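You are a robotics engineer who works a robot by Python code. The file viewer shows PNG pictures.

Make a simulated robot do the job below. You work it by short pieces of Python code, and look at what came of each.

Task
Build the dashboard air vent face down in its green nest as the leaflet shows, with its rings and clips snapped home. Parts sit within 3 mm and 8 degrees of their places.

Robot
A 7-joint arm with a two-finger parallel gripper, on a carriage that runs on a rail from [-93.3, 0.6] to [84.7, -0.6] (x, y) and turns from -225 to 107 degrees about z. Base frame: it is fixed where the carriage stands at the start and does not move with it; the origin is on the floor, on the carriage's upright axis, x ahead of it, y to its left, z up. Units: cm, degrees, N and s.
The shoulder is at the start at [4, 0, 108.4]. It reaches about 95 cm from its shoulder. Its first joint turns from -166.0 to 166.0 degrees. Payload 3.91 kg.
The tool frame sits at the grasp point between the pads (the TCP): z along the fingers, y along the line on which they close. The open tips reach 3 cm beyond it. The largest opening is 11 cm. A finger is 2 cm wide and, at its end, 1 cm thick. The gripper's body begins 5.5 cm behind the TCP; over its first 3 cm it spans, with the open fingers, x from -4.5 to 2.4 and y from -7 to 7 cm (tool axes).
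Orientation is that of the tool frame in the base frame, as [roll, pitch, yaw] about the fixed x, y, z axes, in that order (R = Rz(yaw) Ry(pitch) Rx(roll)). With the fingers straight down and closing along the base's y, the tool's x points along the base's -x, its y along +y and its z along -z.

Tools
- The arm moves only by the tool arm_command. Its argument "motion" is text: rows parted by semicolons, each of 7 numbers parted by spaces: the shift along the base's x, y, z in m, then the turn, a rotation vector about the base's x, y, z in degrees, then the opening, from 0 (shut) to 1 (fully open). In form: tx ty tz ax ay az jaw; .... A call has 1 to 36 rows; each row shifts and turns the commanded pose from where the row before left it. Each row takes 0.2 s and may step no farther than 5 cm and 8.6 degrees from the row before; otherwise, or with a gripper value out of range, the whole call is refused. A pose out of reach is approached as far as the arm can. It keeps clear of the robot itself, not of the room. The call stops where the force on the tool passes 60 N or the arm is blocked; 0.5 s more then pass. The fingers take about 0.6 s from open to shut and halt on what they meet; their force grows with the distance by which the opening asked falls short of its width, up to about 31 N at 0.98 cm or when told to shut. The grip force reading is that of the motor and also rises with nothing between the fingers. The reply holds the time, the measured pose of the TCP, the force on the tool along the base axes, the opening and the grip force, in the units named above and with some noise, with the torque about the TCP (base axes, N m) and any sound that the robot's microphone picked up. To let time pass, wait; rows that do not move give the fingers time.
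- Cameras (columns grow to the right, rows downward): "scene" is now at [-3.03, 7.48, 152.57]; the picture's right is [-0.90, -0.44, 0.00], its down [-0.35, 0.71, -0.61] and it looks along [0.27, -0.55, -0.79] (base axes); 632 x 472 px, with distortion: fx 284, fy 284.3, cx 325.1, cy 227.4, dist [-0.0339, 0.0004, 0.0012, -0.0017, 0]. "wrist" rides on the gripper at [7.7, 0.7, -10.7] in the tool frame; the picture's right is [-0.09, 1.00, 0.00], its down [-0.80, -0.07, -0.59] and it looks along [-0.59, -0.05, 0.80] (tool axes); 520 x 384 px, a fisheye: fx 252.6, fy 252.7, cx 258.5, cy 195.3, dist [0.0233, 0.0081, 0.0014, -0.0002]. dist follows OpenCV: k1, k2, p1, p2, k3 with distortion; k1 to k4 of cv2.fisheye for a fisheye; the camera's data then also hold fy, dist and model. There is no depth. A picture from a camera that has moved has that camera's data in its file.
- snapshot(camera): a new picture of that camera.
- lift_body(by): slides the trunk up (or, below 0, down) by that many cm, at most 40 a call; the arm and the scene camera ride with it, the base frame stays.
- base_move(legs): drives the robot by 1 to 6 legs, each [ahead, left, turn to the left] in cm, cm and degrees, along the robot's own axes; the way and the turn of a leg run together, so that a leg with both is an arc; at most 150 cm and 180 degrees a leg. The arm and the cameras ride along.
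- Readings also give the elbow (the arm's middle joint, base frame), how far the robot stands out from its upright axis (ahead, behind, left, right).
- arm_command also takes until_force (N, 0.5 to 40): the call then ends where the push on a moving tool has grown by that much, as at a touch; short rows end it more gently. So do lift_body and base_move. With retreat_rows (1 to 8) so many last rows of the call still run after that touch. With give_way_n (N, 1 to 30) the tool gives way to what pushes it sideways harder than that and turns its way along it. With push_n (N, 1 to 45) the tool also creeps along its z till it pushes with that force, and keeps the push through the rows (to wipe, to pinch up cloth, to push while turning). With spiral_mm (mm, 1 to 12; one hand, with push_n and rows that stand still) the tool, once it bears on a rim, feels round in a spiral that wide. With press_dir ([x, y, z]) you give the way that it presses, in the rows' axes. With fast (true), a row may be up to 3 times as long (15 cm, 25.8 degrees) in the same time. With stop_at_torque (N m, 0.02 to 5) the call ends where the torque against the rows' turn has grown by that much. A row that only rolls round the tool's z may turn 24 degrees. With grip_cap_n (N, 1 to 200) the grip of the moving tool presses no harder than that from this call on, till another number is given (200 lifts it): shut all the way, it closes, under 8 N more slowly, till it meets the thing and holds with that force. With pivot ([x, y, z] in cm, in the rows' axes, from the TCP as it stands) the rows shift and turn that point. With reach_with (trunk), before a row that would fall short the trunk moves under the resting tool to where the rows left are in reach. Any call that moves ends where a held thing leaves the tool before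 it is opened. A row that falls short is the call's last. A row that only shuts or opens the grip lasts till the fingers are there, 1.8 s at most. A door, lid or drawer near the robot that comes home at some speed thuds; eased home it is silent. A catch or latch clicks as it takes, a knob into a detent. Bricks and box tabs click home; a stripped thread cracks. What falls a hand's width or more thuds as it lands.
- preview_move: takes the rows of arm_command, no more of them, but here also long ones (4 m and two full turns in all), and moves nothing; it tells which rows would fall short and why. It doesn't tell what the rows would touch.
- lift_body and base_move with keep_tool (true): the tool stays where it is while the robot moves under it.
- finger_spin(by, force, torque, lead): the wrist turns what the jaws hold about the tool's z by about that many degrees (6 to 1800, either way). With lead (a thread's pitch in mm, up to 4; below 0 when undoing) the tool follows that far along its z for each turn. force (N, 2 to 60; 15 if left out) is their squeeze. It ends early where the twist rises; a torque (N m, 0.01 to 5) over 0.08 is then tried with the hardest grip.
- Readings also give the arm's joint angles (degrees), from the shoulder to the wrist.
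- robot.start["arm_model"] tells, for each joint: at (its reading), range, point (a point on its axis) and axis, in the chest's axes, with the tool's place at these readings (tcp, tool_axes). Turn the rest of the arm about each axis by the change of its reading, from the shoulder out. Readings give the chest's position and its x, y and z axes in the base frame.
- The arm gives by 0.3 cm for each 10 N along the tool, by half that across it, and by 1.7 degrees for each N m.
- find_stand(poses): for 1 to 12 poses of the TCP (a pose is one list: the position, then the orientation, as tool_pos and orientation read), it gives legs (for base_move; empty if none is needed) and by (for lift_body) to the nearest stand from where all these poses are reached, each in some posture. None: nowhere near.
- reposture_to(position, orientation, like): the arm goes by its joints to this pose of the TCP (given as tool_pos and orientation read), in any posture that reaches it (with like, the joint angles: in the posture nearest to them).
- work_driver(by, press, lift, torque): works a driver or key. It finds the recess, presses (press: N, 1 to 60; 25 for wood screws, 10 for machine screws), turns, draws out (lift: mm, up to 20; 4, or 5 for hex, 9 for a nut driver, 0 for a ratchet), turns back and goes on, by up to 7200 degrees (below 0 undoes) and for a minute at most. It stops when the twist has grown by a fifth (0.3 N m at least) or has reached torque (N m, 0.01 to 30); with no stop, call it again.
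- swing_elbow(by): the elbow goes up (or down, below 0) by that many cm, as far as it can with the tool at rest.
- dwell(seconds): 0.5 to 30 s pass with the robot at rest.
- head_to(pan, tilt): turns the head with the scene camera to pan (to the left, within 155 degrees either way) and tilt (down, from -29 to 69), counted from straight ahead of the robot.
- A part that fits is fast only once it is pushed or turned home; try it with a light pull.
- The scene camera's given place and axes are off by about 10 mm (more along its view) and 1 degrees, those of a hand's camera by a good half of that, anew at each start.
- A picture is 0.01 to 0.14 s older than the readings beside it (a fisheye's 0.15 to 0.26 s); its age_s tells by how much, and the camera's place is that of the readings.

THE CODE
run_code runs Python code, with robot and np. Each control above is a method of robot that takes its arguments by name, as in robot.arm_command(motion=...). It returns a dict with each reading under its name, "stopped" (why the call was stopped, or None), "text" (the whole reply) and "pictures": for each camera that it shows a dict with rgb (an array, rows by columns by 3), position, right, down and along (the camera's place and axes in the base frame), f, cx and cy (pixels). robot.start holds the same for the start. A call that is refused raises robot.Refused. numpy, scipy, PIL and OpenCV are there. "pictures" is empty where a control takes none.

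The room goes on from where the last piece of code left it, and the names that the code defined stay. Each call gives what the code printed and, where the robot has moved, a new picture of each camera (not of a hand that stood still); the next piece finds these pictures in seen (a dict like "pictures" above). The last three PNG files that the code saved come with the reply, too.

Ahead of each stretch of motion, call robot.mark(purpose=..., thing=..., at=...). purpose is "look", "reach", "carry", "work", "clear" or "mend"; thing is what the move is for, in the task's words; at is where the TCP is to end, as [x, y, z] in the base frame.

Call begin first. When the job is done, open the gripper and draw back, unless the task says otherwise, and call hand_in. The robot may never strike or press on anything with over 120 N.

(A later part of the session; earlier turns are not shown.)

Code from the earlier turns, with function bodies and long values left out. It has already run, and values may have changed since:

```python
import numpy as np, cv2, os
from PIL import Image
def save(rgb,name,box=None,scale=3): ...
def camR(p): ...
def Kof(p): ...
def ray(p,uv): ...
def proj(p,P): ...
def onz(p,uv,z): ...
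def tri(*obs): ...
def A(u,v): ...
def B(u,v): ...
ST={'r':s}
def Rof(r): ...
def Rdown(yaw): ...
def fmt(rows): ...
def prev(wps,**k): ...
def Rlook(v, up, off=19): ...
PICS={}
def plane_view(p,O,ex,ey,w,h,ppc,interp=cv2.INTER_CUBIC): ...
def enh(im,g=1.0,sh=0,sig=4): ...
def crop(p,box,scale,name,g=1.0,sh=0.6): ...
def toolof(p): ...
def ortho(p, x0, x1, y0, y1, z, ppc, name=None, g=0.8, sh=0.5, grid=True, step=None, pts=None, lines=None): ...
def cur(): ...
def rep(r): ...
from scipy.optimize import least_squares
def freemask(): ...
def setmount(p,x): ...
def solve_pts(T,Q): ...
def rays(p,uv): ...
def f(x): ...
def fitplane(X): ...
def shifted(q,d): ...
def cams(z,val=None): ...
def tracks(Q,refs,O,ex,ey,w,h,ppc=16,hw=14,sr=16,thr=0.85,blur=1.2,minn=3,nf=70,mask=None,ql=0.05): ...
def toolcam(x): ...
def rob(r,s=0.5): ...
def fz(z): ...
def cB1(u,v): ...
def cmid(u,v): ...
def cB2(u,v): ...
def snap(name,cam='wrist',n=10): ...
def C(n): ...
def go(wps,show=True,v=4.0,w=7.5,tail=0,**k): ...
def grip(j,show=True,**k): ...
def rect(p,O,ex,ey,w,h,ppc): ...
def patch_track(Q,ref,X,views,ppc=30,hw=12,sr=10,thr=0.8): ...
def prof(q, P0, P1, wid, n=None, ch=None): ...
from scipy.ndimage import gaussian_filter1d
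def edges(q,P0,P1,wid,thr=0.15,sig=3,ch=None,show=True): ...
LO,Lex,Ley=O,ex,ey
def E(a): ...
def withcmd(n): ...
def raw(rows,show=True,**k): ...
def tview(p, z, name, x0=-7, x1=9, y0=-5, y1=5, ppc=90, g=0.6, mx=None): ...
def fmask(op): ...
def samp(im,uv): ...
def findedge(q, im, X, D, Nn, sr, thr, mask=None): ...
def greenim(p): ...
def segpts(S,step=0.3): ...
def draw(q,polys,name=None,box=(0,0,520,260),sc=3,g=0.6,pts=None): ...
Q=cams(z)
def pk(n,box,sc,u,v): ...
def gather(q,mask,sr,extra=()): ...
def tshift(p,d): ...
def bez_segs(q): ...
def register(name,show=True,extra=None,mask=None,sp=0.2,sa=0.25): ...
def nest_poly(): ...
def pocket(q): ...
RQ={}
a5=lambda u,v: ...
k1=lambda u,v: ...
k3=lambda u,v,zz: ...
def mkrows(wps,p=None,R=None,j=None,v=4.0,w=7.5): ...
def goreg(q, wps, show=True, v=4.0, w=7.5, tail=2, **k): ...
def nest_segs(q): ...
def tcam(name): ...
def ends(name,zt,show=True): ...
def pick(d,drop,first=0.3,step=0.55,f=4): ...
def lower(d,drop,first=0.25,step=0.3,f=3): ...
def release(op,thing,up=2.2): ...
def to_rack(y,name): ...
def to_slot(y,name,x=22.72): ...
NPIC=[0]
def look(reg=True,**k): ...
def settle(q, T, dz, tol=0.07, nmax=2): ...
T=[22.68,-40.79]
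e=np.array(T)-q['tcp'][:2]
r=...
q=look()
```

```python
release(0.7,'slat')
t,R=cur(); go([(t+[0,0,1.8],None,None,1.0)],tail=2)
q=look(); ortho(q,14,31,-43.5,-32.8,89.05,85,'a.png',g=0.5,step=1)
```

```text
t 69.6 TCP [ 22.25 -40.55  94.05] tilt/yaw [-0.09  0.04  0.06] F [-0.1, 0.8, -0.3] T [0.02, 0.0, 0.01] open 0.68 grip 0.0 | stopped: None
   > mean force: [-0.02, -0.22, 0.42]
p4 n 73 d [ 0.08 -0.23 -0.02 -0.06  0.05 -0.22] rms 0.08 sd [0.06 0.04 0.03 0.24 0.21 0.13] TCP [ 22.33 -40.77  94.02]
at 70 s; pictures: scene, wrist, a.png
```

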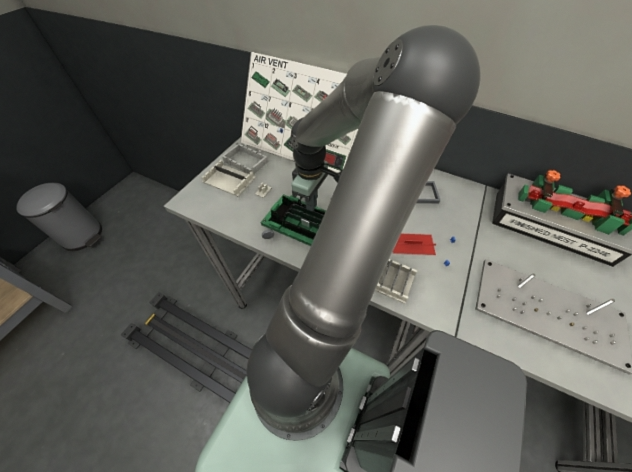

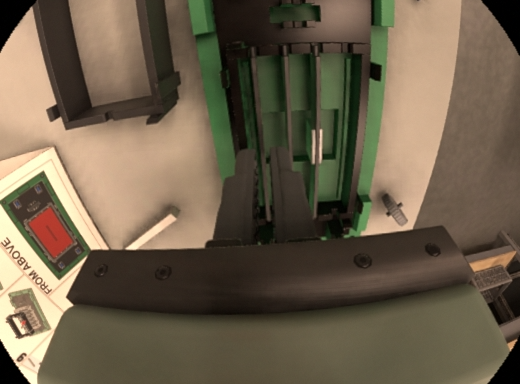

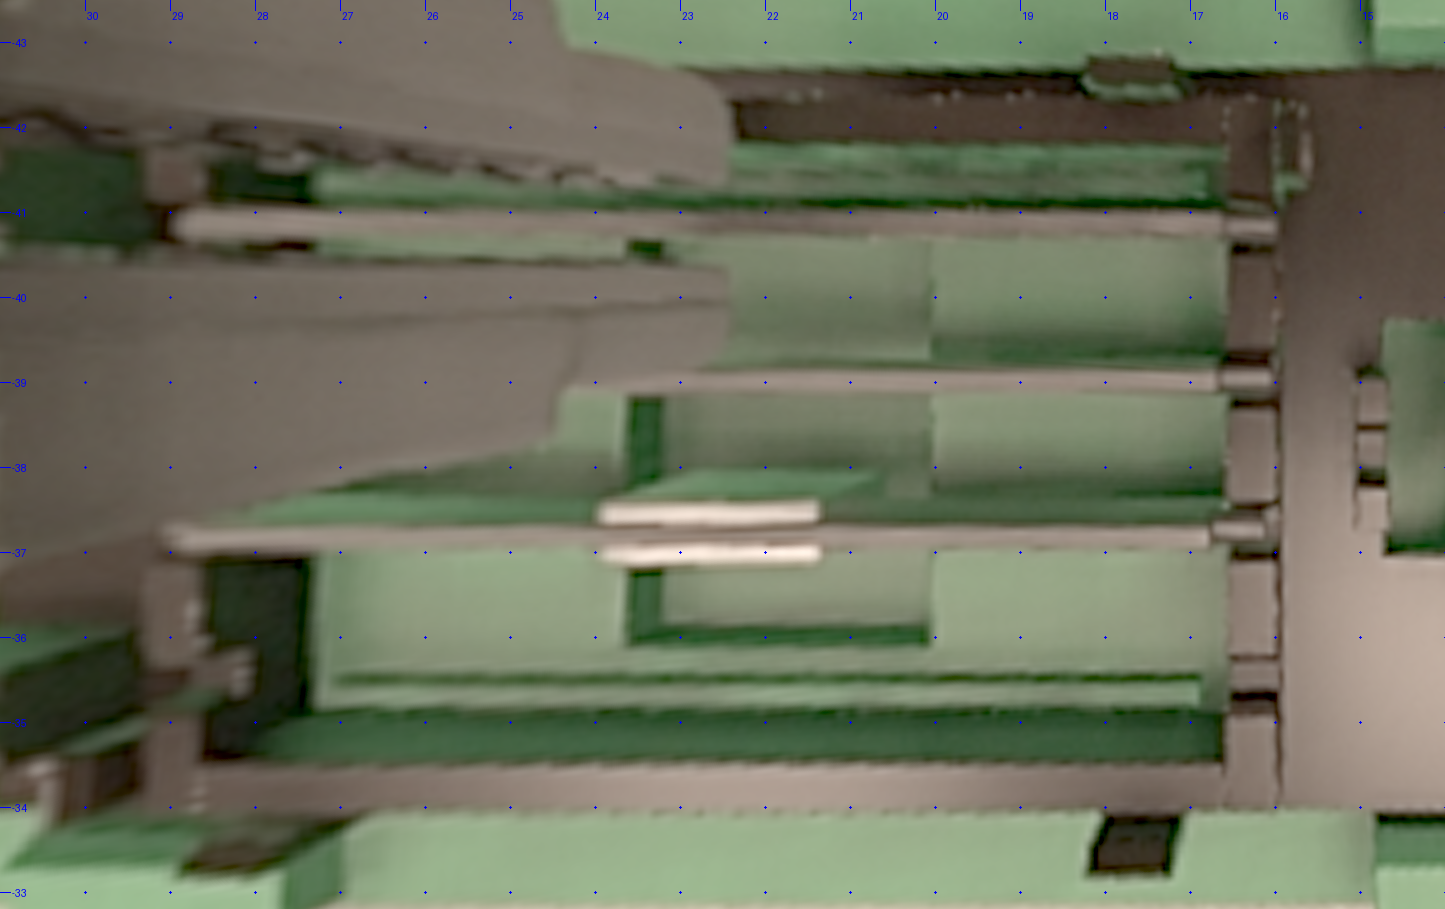

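```python
def to_rack(y,name,x=54.36):
    t,R=cur(); robot.mark(purpose='reach',thing='slat',at=[x,y,91.3])
    go([(t+[2,0,1.2],None,1.4/11),([52.5,y,95],Rdown(0),None),([x,y,94],None,None),([x,y,92.25],None,None,0.9)],tail=2)
    q=snap(name); zz=-(q['tcp'][2]-88.3)
    qt=tview(PICS[name],-zz,'a.png',x0=-8,x1=8,y0=-4,y1=4)
    edges(qt,[-8,1.0,zz],[8,1.0,zz],[0,0.1,0]); edges(qt,[-6.3,-1,zz],[-6.3,1,zz],[0.1,0,0]); print('plane at tool z',-zz)
to_rack(-44.2,'R9')
```

```text
t 72.6 TCP [ 54.57 -44.39  92.12] tilt/yaw [-0.16  0.12 -0.01] F [0.6, 0.4, -0.1] T [0.01, 0.03, 0.0] open 1.4 grip 0.1 | stopped: None
   > mean force: [0.23, -0.16, 0.04]
[(-7.32, 2.6), (-6.75, 8.2), (-6.17, -9.7), (-0.45, -6.2), (5.93, 1.5)]
[(-0.25, -1.7), (-0.06, -11.2), (0.08, 4.4), (0.22, -2.9), (0.37, 4.5), (0.51, 9.3)]
plane at tool z 3.8160173275318385
at 73 s; pictures: scene, wrist, a.png
```

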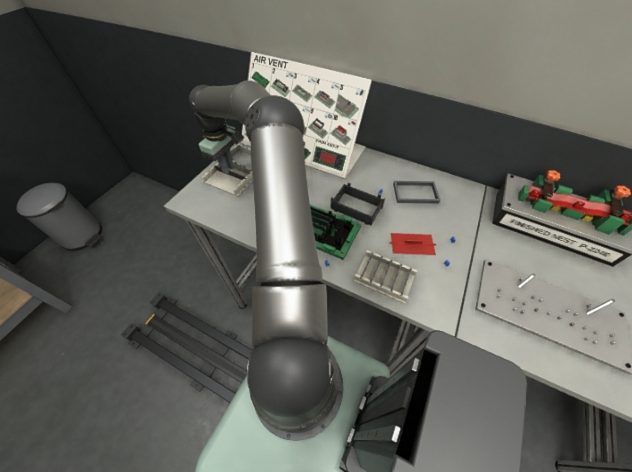

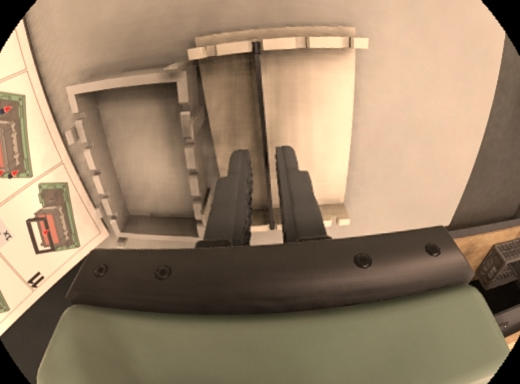

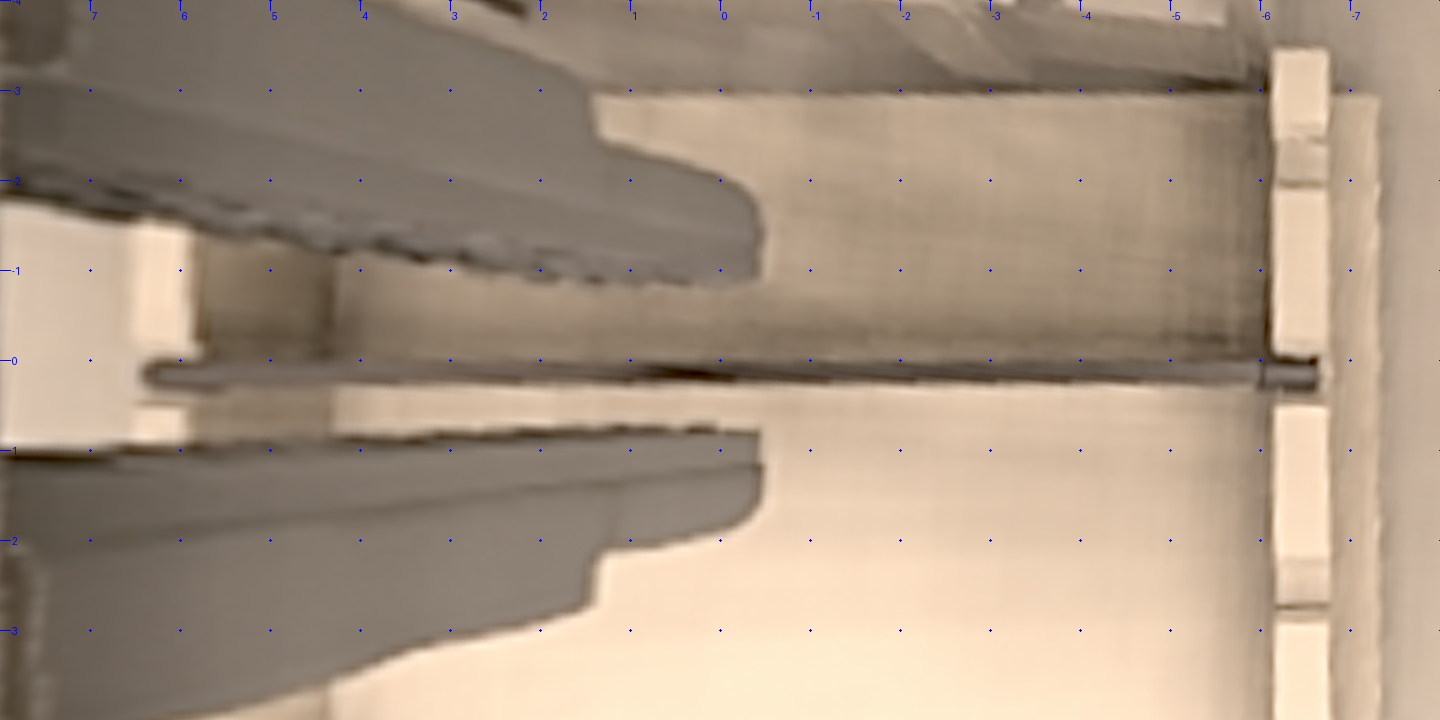

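```python
r=pick([-0.08,0.14],0.8,step=0.3)
if r and 0.08<r['opening']<0.5:
    snap('R10'); qt=tview(PICS['R10'],3.1,'b.png',x0=-8,x1=8,y0=-4,y1=4); edges(qt,[-7,-0.05,-3.1],[-5.5,-0.05,-3.1],[0,0.1,0])
    to_slot(-35.35,'R11',x=22.35)
```

```text
t 73.7 TCP [ 54.4  -44.26  91.39] tilt/yaw [-0.12  0.08 -0.01] F [-0.2, 0.6, 0.3] T [0.02, 0.01, 0.04] open 1.4 grip 0.1 | stopped: None
t 74.3 TCP [ 54.4  -44.23  91.4 ] tilt/yaw [-0.07  0.09 -0.1 ] F [-0.4, 1.4, -0.2] T [0.02, 0.0, -0.08] open 0.15 grip 30.7 | stopped: None
   > mean force: [0.36, 1.01, -0.03]
[(-6.97, -1.1), (-6.69, 1.3), (-6.51, -5.1), (-5.81, 1.4)]
t 77.4 TCP [ 22.36 -35.36  93.4 ] tilt/yaw [0.08 0.05 0.06] F [0.2, -0.3, 0.2] T [0.03, 0.0, -0.02] open 0.15 grip 31.2 | stopped: None
   > mean force: [-0.01, -0.3, -0.1]
R11 n 81 d [ 0.03 -0.09  0.18 -0.05 -0.01 -0.12] rms 0.11 sd [0.05 0.04 0.03 0.24 0.2  0.12] TCP [ 22.39 -35.45  93.58]
at 77 s; pictures: scene, wrist, b.png, a.png
```

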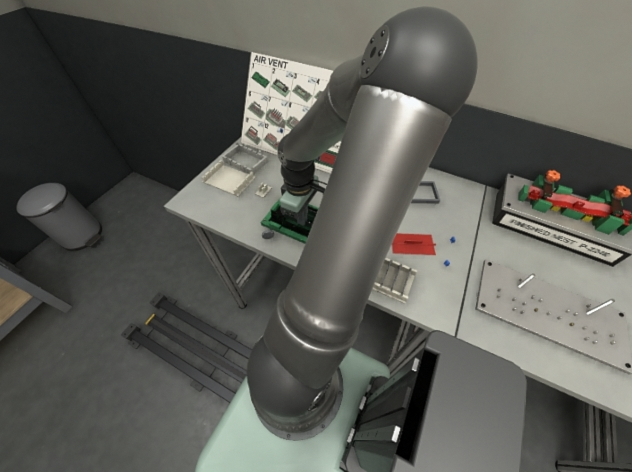

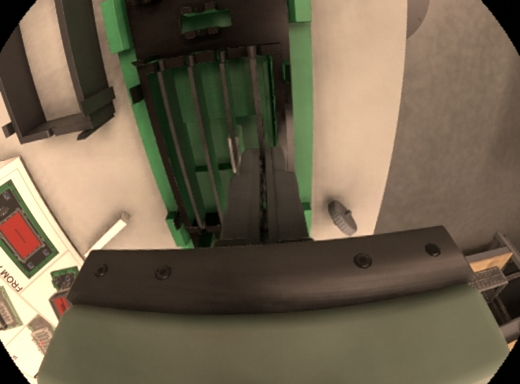

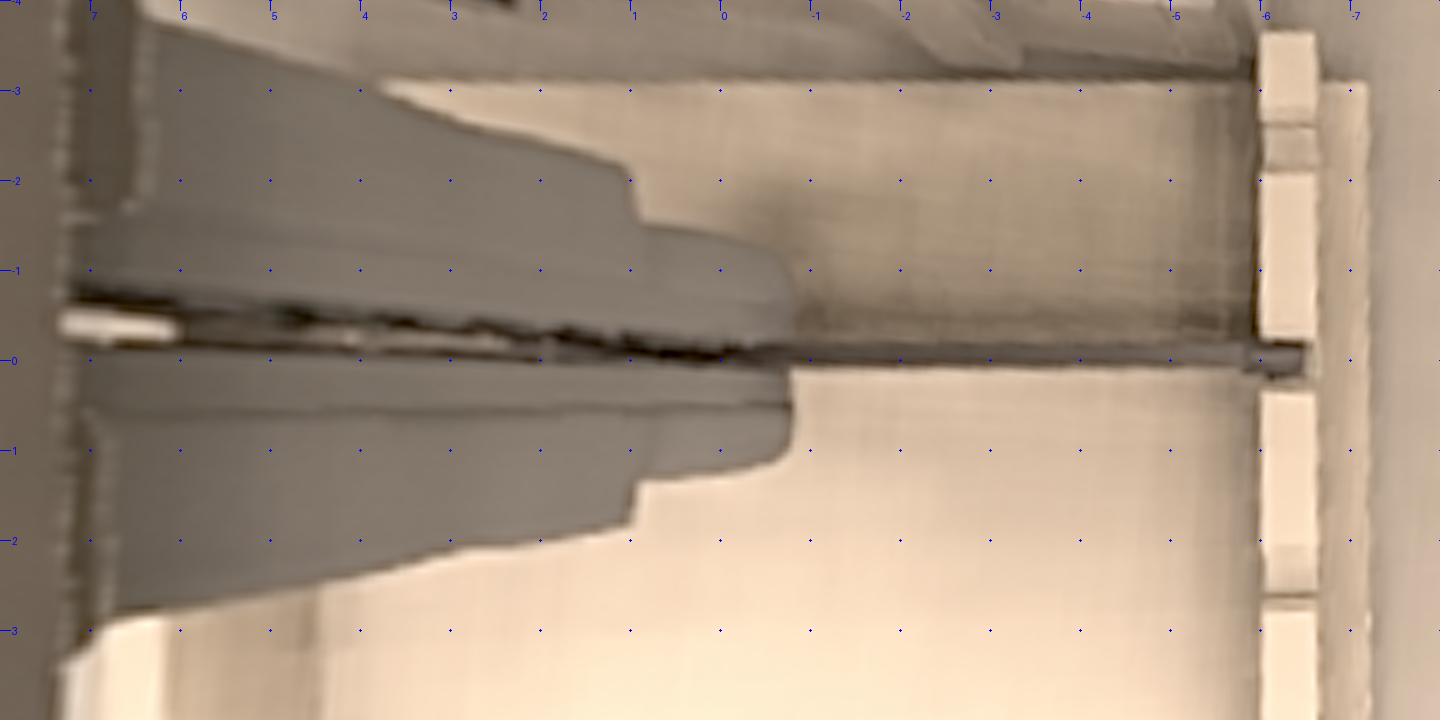

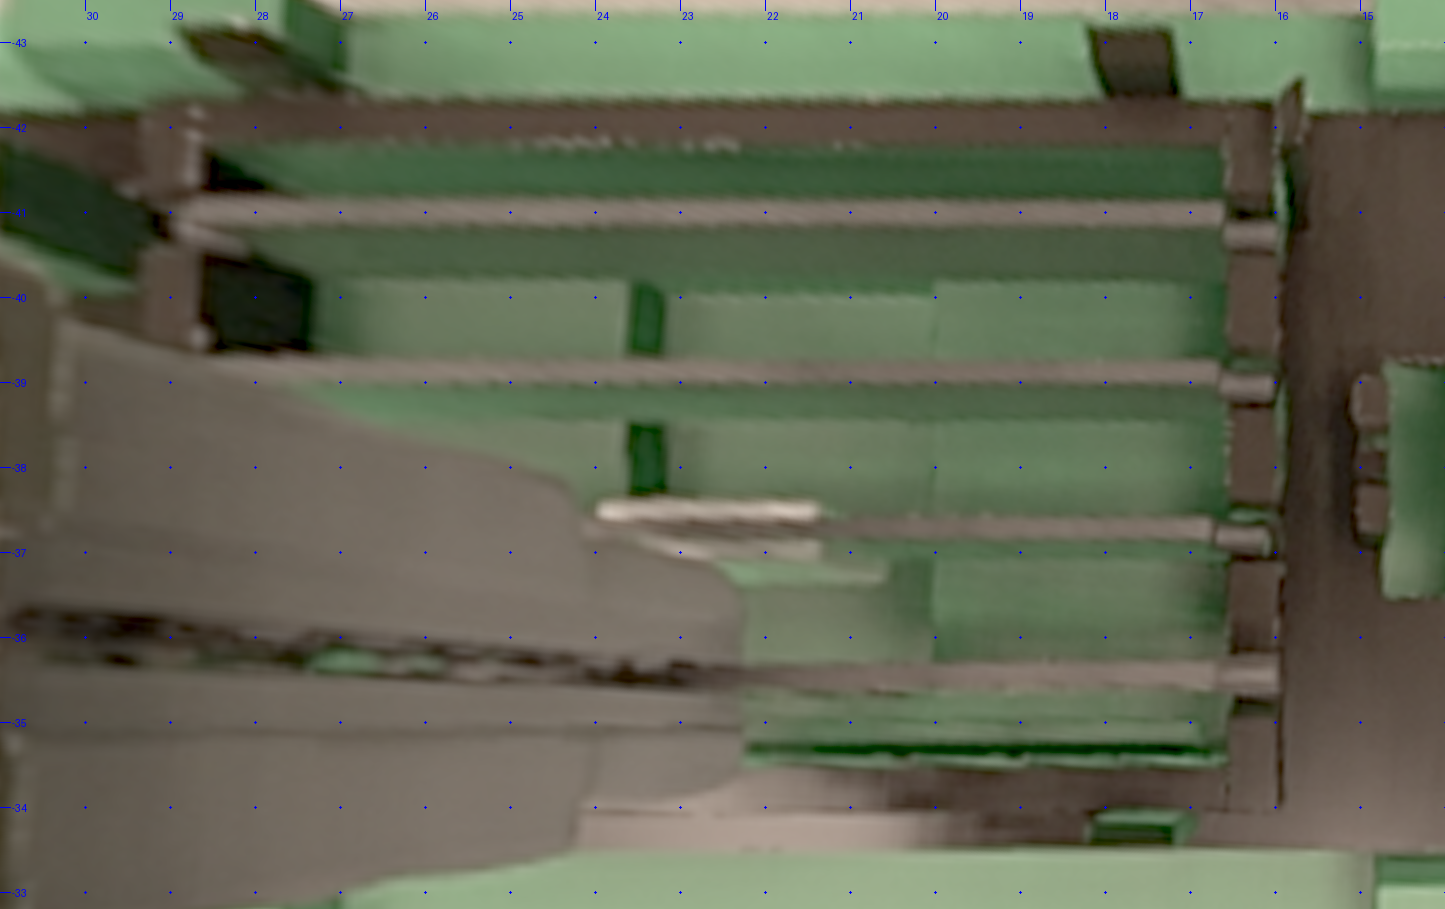

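```python
r=lower([0.05,0.05],1.7)
q=look(); ortho(q,14,31,-43.5,-32.8,89.05,85,'a.png',g=0.5,step=1)
```

```text
t 79.5 TCP [ 22.34 -35.22  92.23] tilt/yaw [-0.1   0.05  0.04] F [0.1, -0.3, -0.2] T [0.01, 0.0, 0.01] open 0.14 grip 31.4 | stopped: None
   > mean force: [0.26, -0.36, 0.44]
   > a touch in row 7; it went on from row 8
p5 n 77 d [ 0.09 -0.13  0.07 -0.04  0.01 -0.09] rms 0.10 sd [0.05 0.03 0.03 0.24 0.19 0.11] TCP [ 22.43 -35.35  92.3 ]
at 80 s; pictures: scene, wrist, a.png
```

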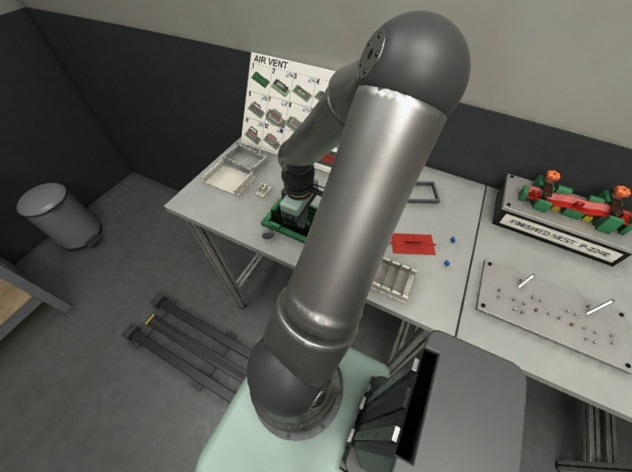

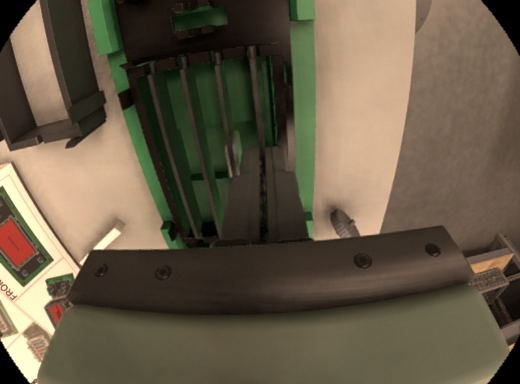

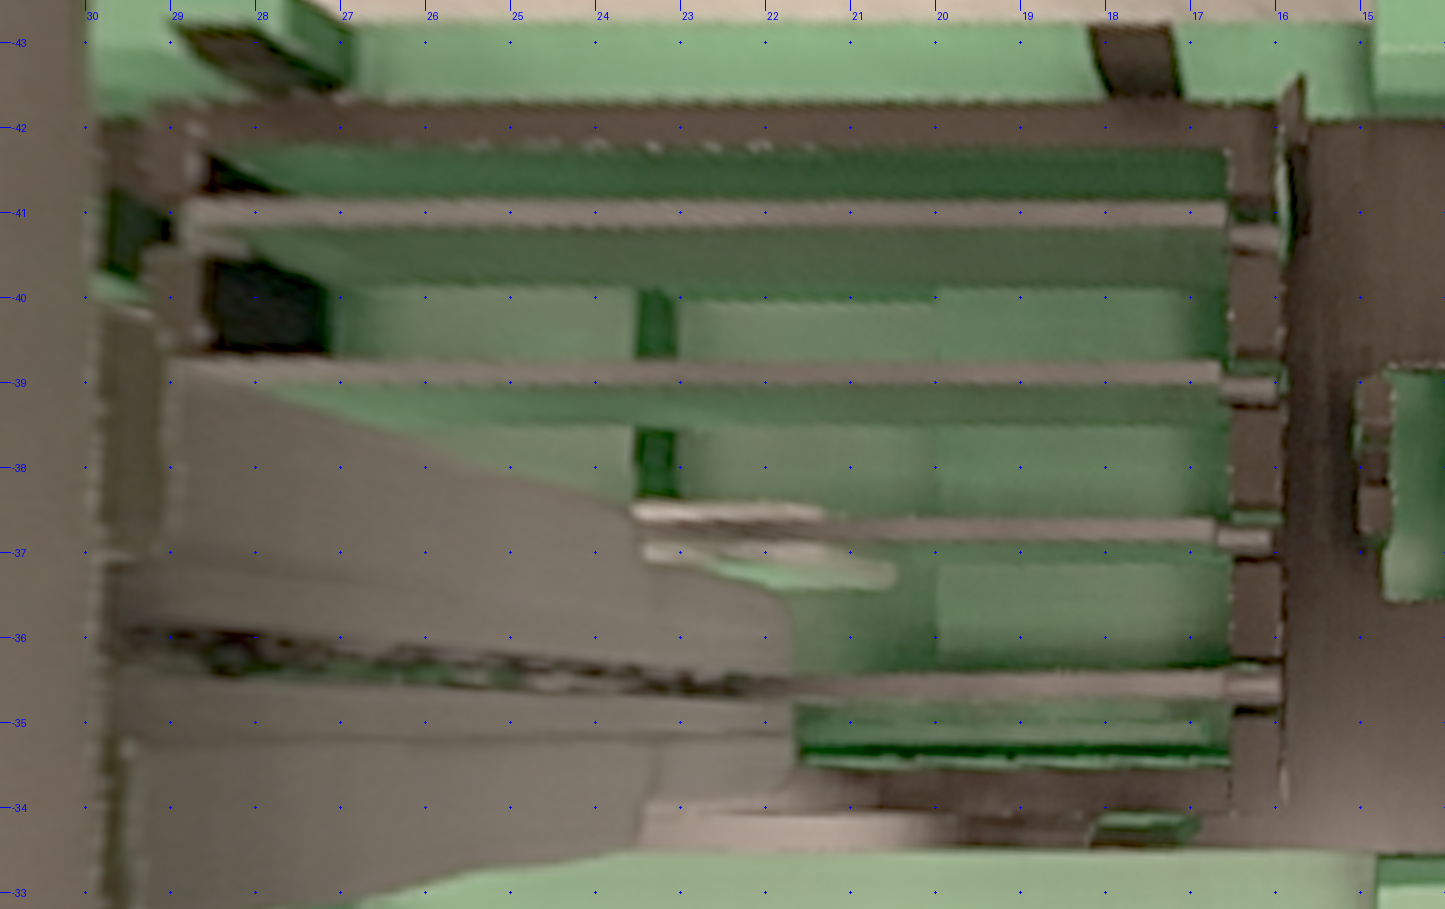

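```python
def zoom(q,X,hw,sc,g=0.7,polys=()):
    u,v=proj(q,X); x0=int(np.clip(u-hw,0,520-2*hw)); y0=int(np.clip(v-hw,0,384-2*hw))
    return draw(q,polys,None,(x0,y0,x0+2*hw,y0+2*hw),sc,g),(x0,y0)
def tiles(names,X,hw,sc,fn,g=0.7,polys=(),nc=3):
    ims=[];org={}
    for n in names:
        im,o=zoom(RQ[n] if n in RQ else Q[n],X,hw,sc,g,polys); im=im.copy(); cv2.putText(im,n,(5,20),0,0.7,(255,255,0),2); org[n]=(o,len(ims)%nc*2*hw*sc,len(ims)//nc*2*hw*sc,sc); ims.append(im)
    while len(ims)%nc: ims.append(ims[0]*0)
    Image.fromarray(np.vstack([np.hstack(ims[i:i+nc]) for i in range(0,len(ims),nc)])).save(fn)
    def pt(n,u,v):
        o,a,b,s_=org[n]; return ((RQ[n] if n in RQ else Q[n]),(o[0]+(u-a+.5)/s_-.5,o[1]+(v-b+.5)/s_-.5))
    return pt
ptw=tiles(['K1','K5','K4','R11','p4','mid'],[29.6,-29,87.7],25,10,'a.png')
pts_=tiles(['K4','R8','R11','p3','p5','K1'],[14.4,-38.15,87.8],30,8,'b.png',g=0.45)
im=plane_view(Q['L1'],LO+31*Lex+1.5*Ley,Lex,Ley,9,9,110); Image.fromarray(enh(im,0.9,0.8,10)).save('c.png')
```

```text
at 80 s; pictures: a.png, b.png, c.png
```

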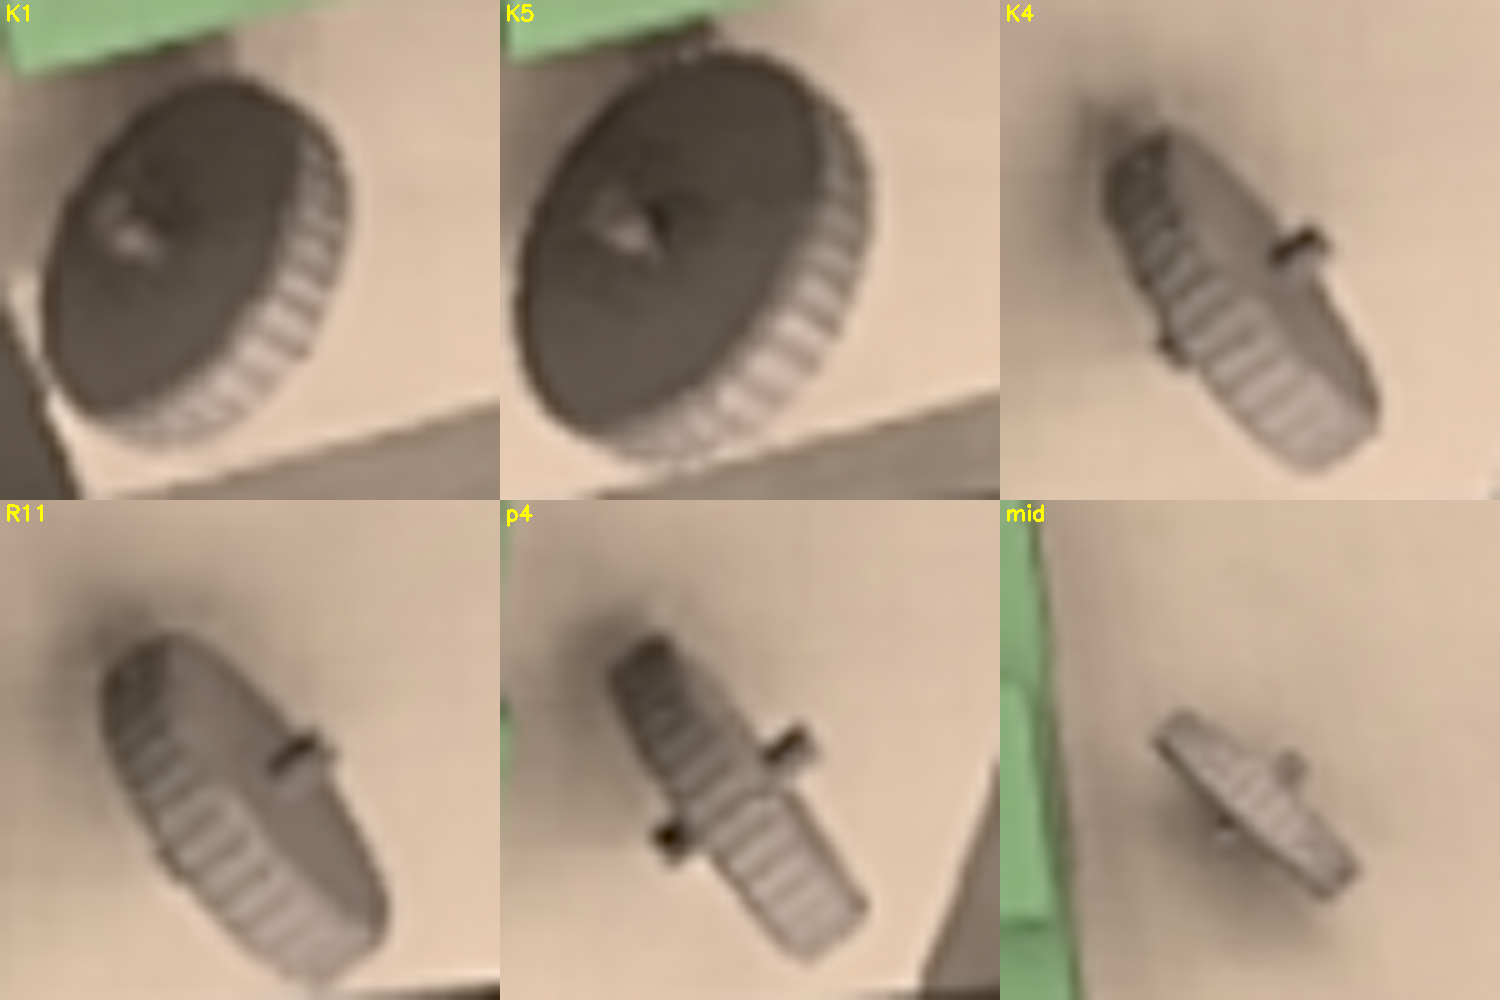

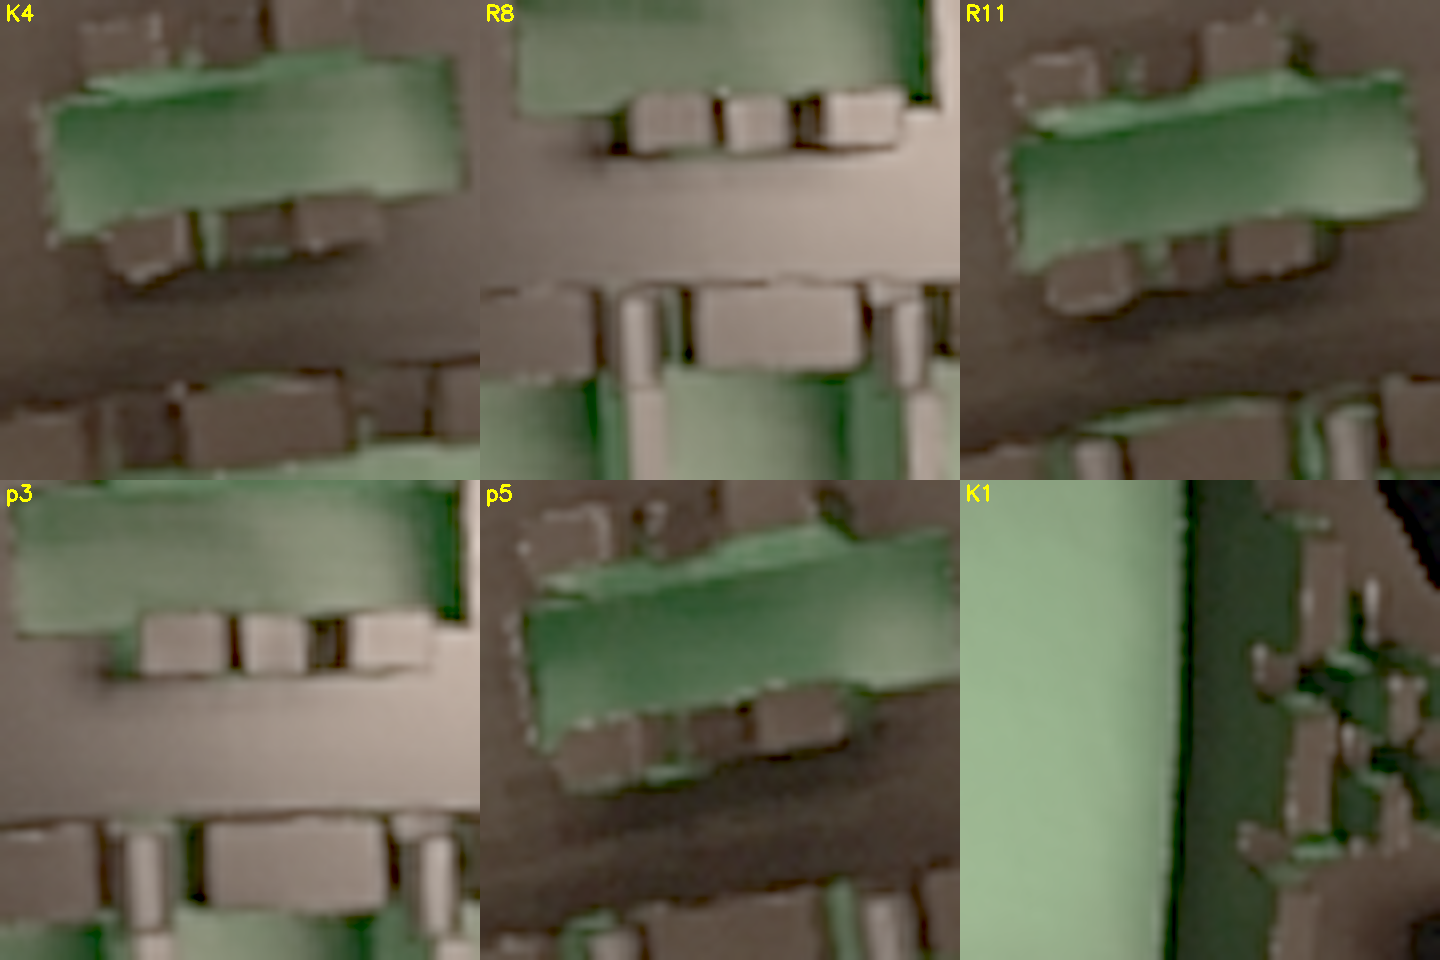

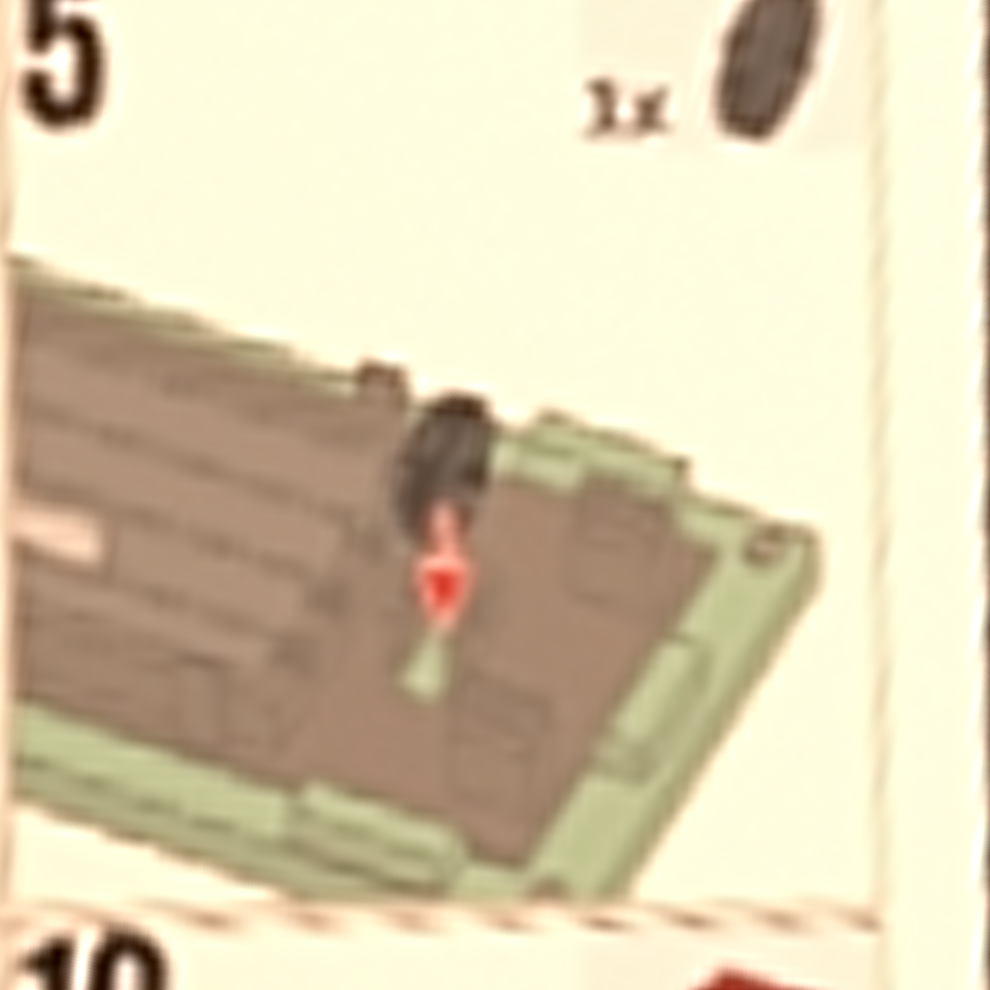

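```python
Aw=tri(ptw('K4',1320,250),ptw('R11',322,755),ptw('p4',805,745),ptw('mid',1292,762)); Bw=tri(ptw('K1',115,212),ptw('K5',608,205),ptw('p4',668,845),ptw('mid',1222,835))
print(Aw,Bw,sep='\n'); print((Aw[0]+Bw[0])/2,np.linalg.norm(Aw[0]-Bw[0]),np.degrees(np.arctan2(*(Aw[0]-Bw[0])[1::-1])))
print('saddle top near',tri(pts_('R11',1270,245),pts_('p3',392,640),pts_('p5',800,718)))
print('saddle top far',tri(pts_('R11',1085,278),pts_('p3',183,643),pts_('p5',595,755)))
print('saddle floor',tri(pts_('R11',1203,258),pts_('p3',275,645),pts_('p5',712,735)))
def wheel_polys(c,yaw,r,th,pl=0.85):
    a=np.array([np.cos(np.radians(yaw)),np.sin(np.radians(yaw)),0]); n=np.array([-a[1],a[0],0]); t=np.linspace(0,2*np.pi,25)
    return [[c+s*th/2*n+r*(np.cos(u)*a+np.sin(u)*np.array([0,0,1])) for u in t] for s in (-1,1)]+[[c-pl*n,c+pl*n]]
# silhouette fit
def sil(q,x):
    c=x[:3]; P_=np.concatenate([np.array(p) for p in wheel_polys2(c,x[3],x[4],x[5])]); uv=proj(q,P_); return uv
def wheel_polys2(c,yaw,r,th):
    a=np.array([np.cos(np.radians(yaw)),np.sin(np.radians(yaw)),0]); n=np.array([-a[1],a[0],0]); t=np.linspace(0,2*np.pi,120)[:,None]
    return [c+s*th/2*n+r*(np.cos(t)*a+np.sin(t)*np.array([0,0,1])) for s in (-1,1)]
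from scipy.spatial import ConvexHull
def silfit(x,views,sr=(4,2,1.5)):
    for s_ in sr:
        obs=[]
        for q in views:
            uv=sil(q,x); cen=uv.mean(0); g=q['fl'].mean(2).astype(np.float32)
            for a in np.linspace(0,2*np.pi,48,endpoint=False):
                n=np.array([np.cos(a),np.sin(a)]); p=uv[np.argmax(uv@n)]; ss=np.arange(-s_-1,s_+1.01,0.25)
                pr=samp(g,(p+ss[:,None]*n)[None])[0]; d=gaussian_filter1d(pr,2.4,order=1,mode='nearest'); k=np.argmax(d[4:-4])+4
                if d[k]>2: obs.append((q,n,(p+ss[k]*n)@n))
        def f(x):
            U={id(q):sil(q,x) for q in views}; return rob(np.array([(U[id(q)]@n).max()-v for q,n,v in obs]),0.3)
        so=least_squares(f,x,diff_step=1e-5); x=so.x
    print(x,len(obs),np.median(abs(so.fun))); return x
cw=(Aw[0]+Bw[0])/2
xw=silfit(np.array([*cw,42,1.7,0.65]),[RQ[n] for n in ('K1','K5','K4','R11','p4')])
ptw=tiles(['K1','K5','K4','R11','p4','mid'],[29.6,-29,87.7],25,10,'a.png',polys=wheel_polys(xw[:3],*xw[3:]))
```

```text
(array([ 29.63, -28.46,  87.61]), [array([-0.4, -0. ]), array([-0.5, -0. ]), array([-0. ,  0.4]), array([ 0.5, -0.3])])
(array([ 30.76, -29.63,  87.4 ]), [array([0.5, 0.7]), array([0.4, 0.3]), array([-0.6, -0.7]), array([-0.1,  0.6])])
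[ 30.19 -29.05  87.51] 1.6379189177585292 134.12865336201278
saddle top near (array([ 14.84, -37.49,  89.12]), [array([ 0.2, -0.2]), array([-0. ,  0.1]), array([-0.2,  0.2])])
saddle top far (array([ 14.84, -38.77,  89.19]), [array([-0.1, -0.3]), array([0. , 0.1]), array([0.1, 0.2])])
saddle floor (array([ 14.84, -38.11,  88.59]), [array([-0.9, -0. ]), array([ 0.1, -0.1]), array([0.9, 0.1])])
[ 30.19 -29.05  87.54  44.19   1.64   0.73] 234 0.23355522595752834
at 80 s; pictures: a.png
```

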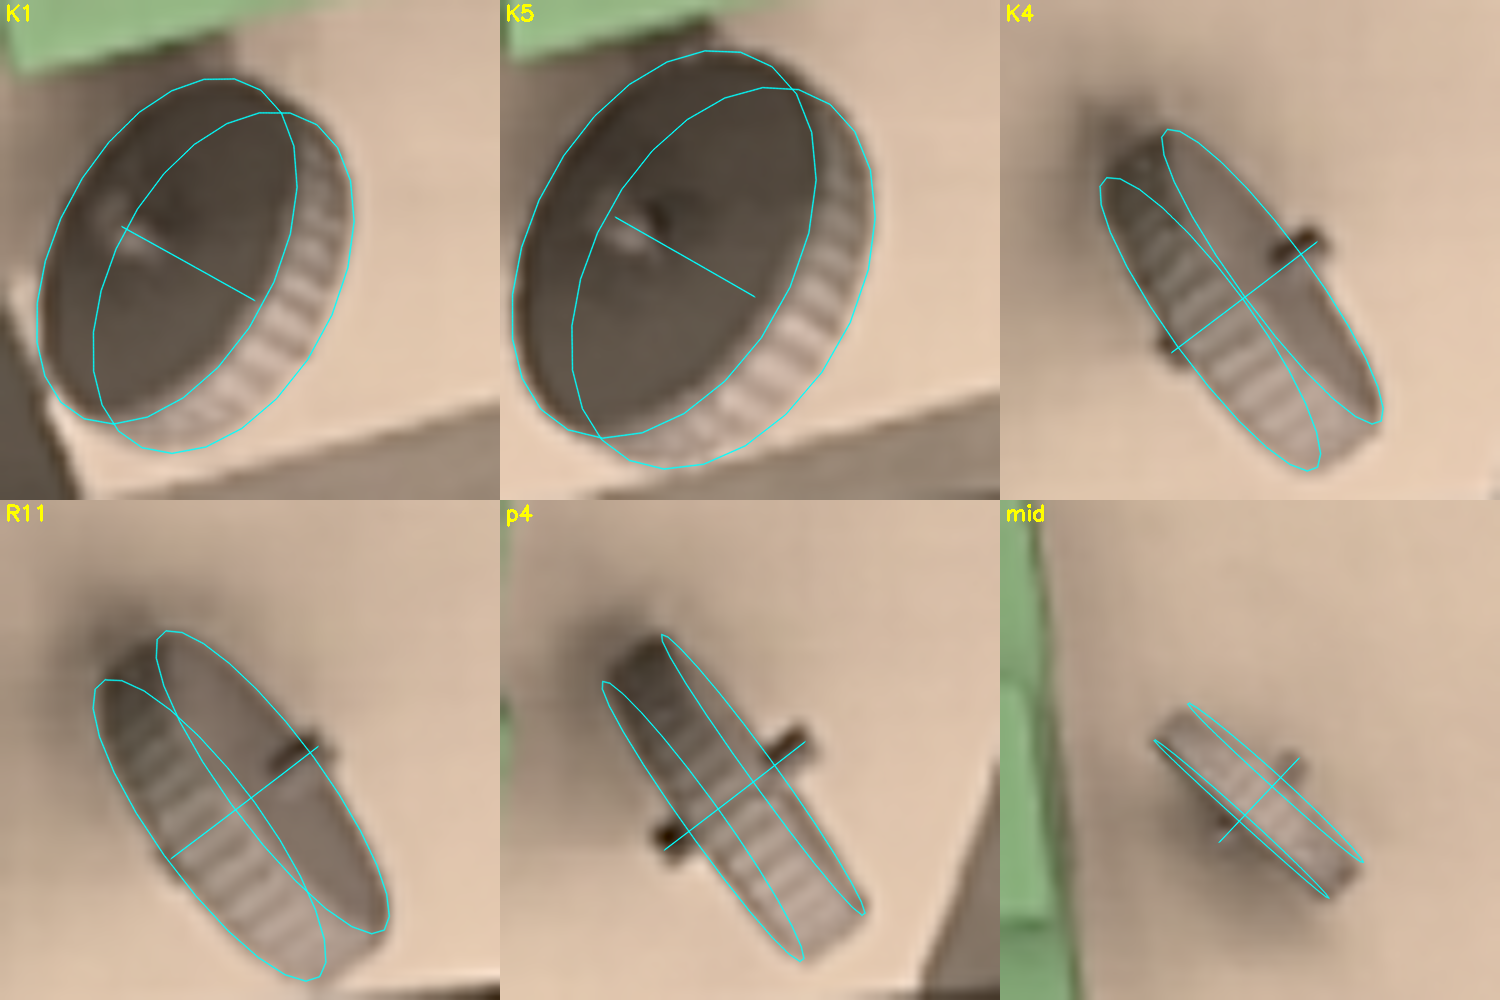

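```python
release(0.62,'slat')
q=ST['q']; t=q['tcp']
robot.mark(purpose='reach',thing='thumbwheel',at=[30.19,-29.05,91.1])
goreg(q,[(t+[0,0,1.3],None,None,1.3),(t+[1,1,2.7],Rdown(7),2.0/11),([30.1,-29.0,94.6],Rdown(44.2),None),([30.1,-29.0,92.7],None,None,0.95)])
q=look(); draw(q,nest_poly()+wheel_polys(xw[:3],*xw[3:]),'b.png',pts=q['uv'])
ortho(q,14,34,-43.5,-26,89.05,70,'a.png',g=0.5,step=1)
```

```text
t 82.4 TCP [ 30.05 -28.95  92.64] tilt/yaw [ 0.17  0.17 44.34] F [0.0, -0.8, 0.0] T [0.0, -0.02, -0.01] open 1.98 grip 0.0 | stopped: None
   > mean force: [0.15, 0.21, -0.75]
p6 n 60 d [ 0.13 -0.07  0.22 -0.11 -0.04  0.  ] rms 0.07 sd [0.05 0.02 0.07 0.2  0.24 0.11] TCP [ 30.18 -29.01  92.85]
at 82 s; pictures: scene, wrist, b.png, a.png
```

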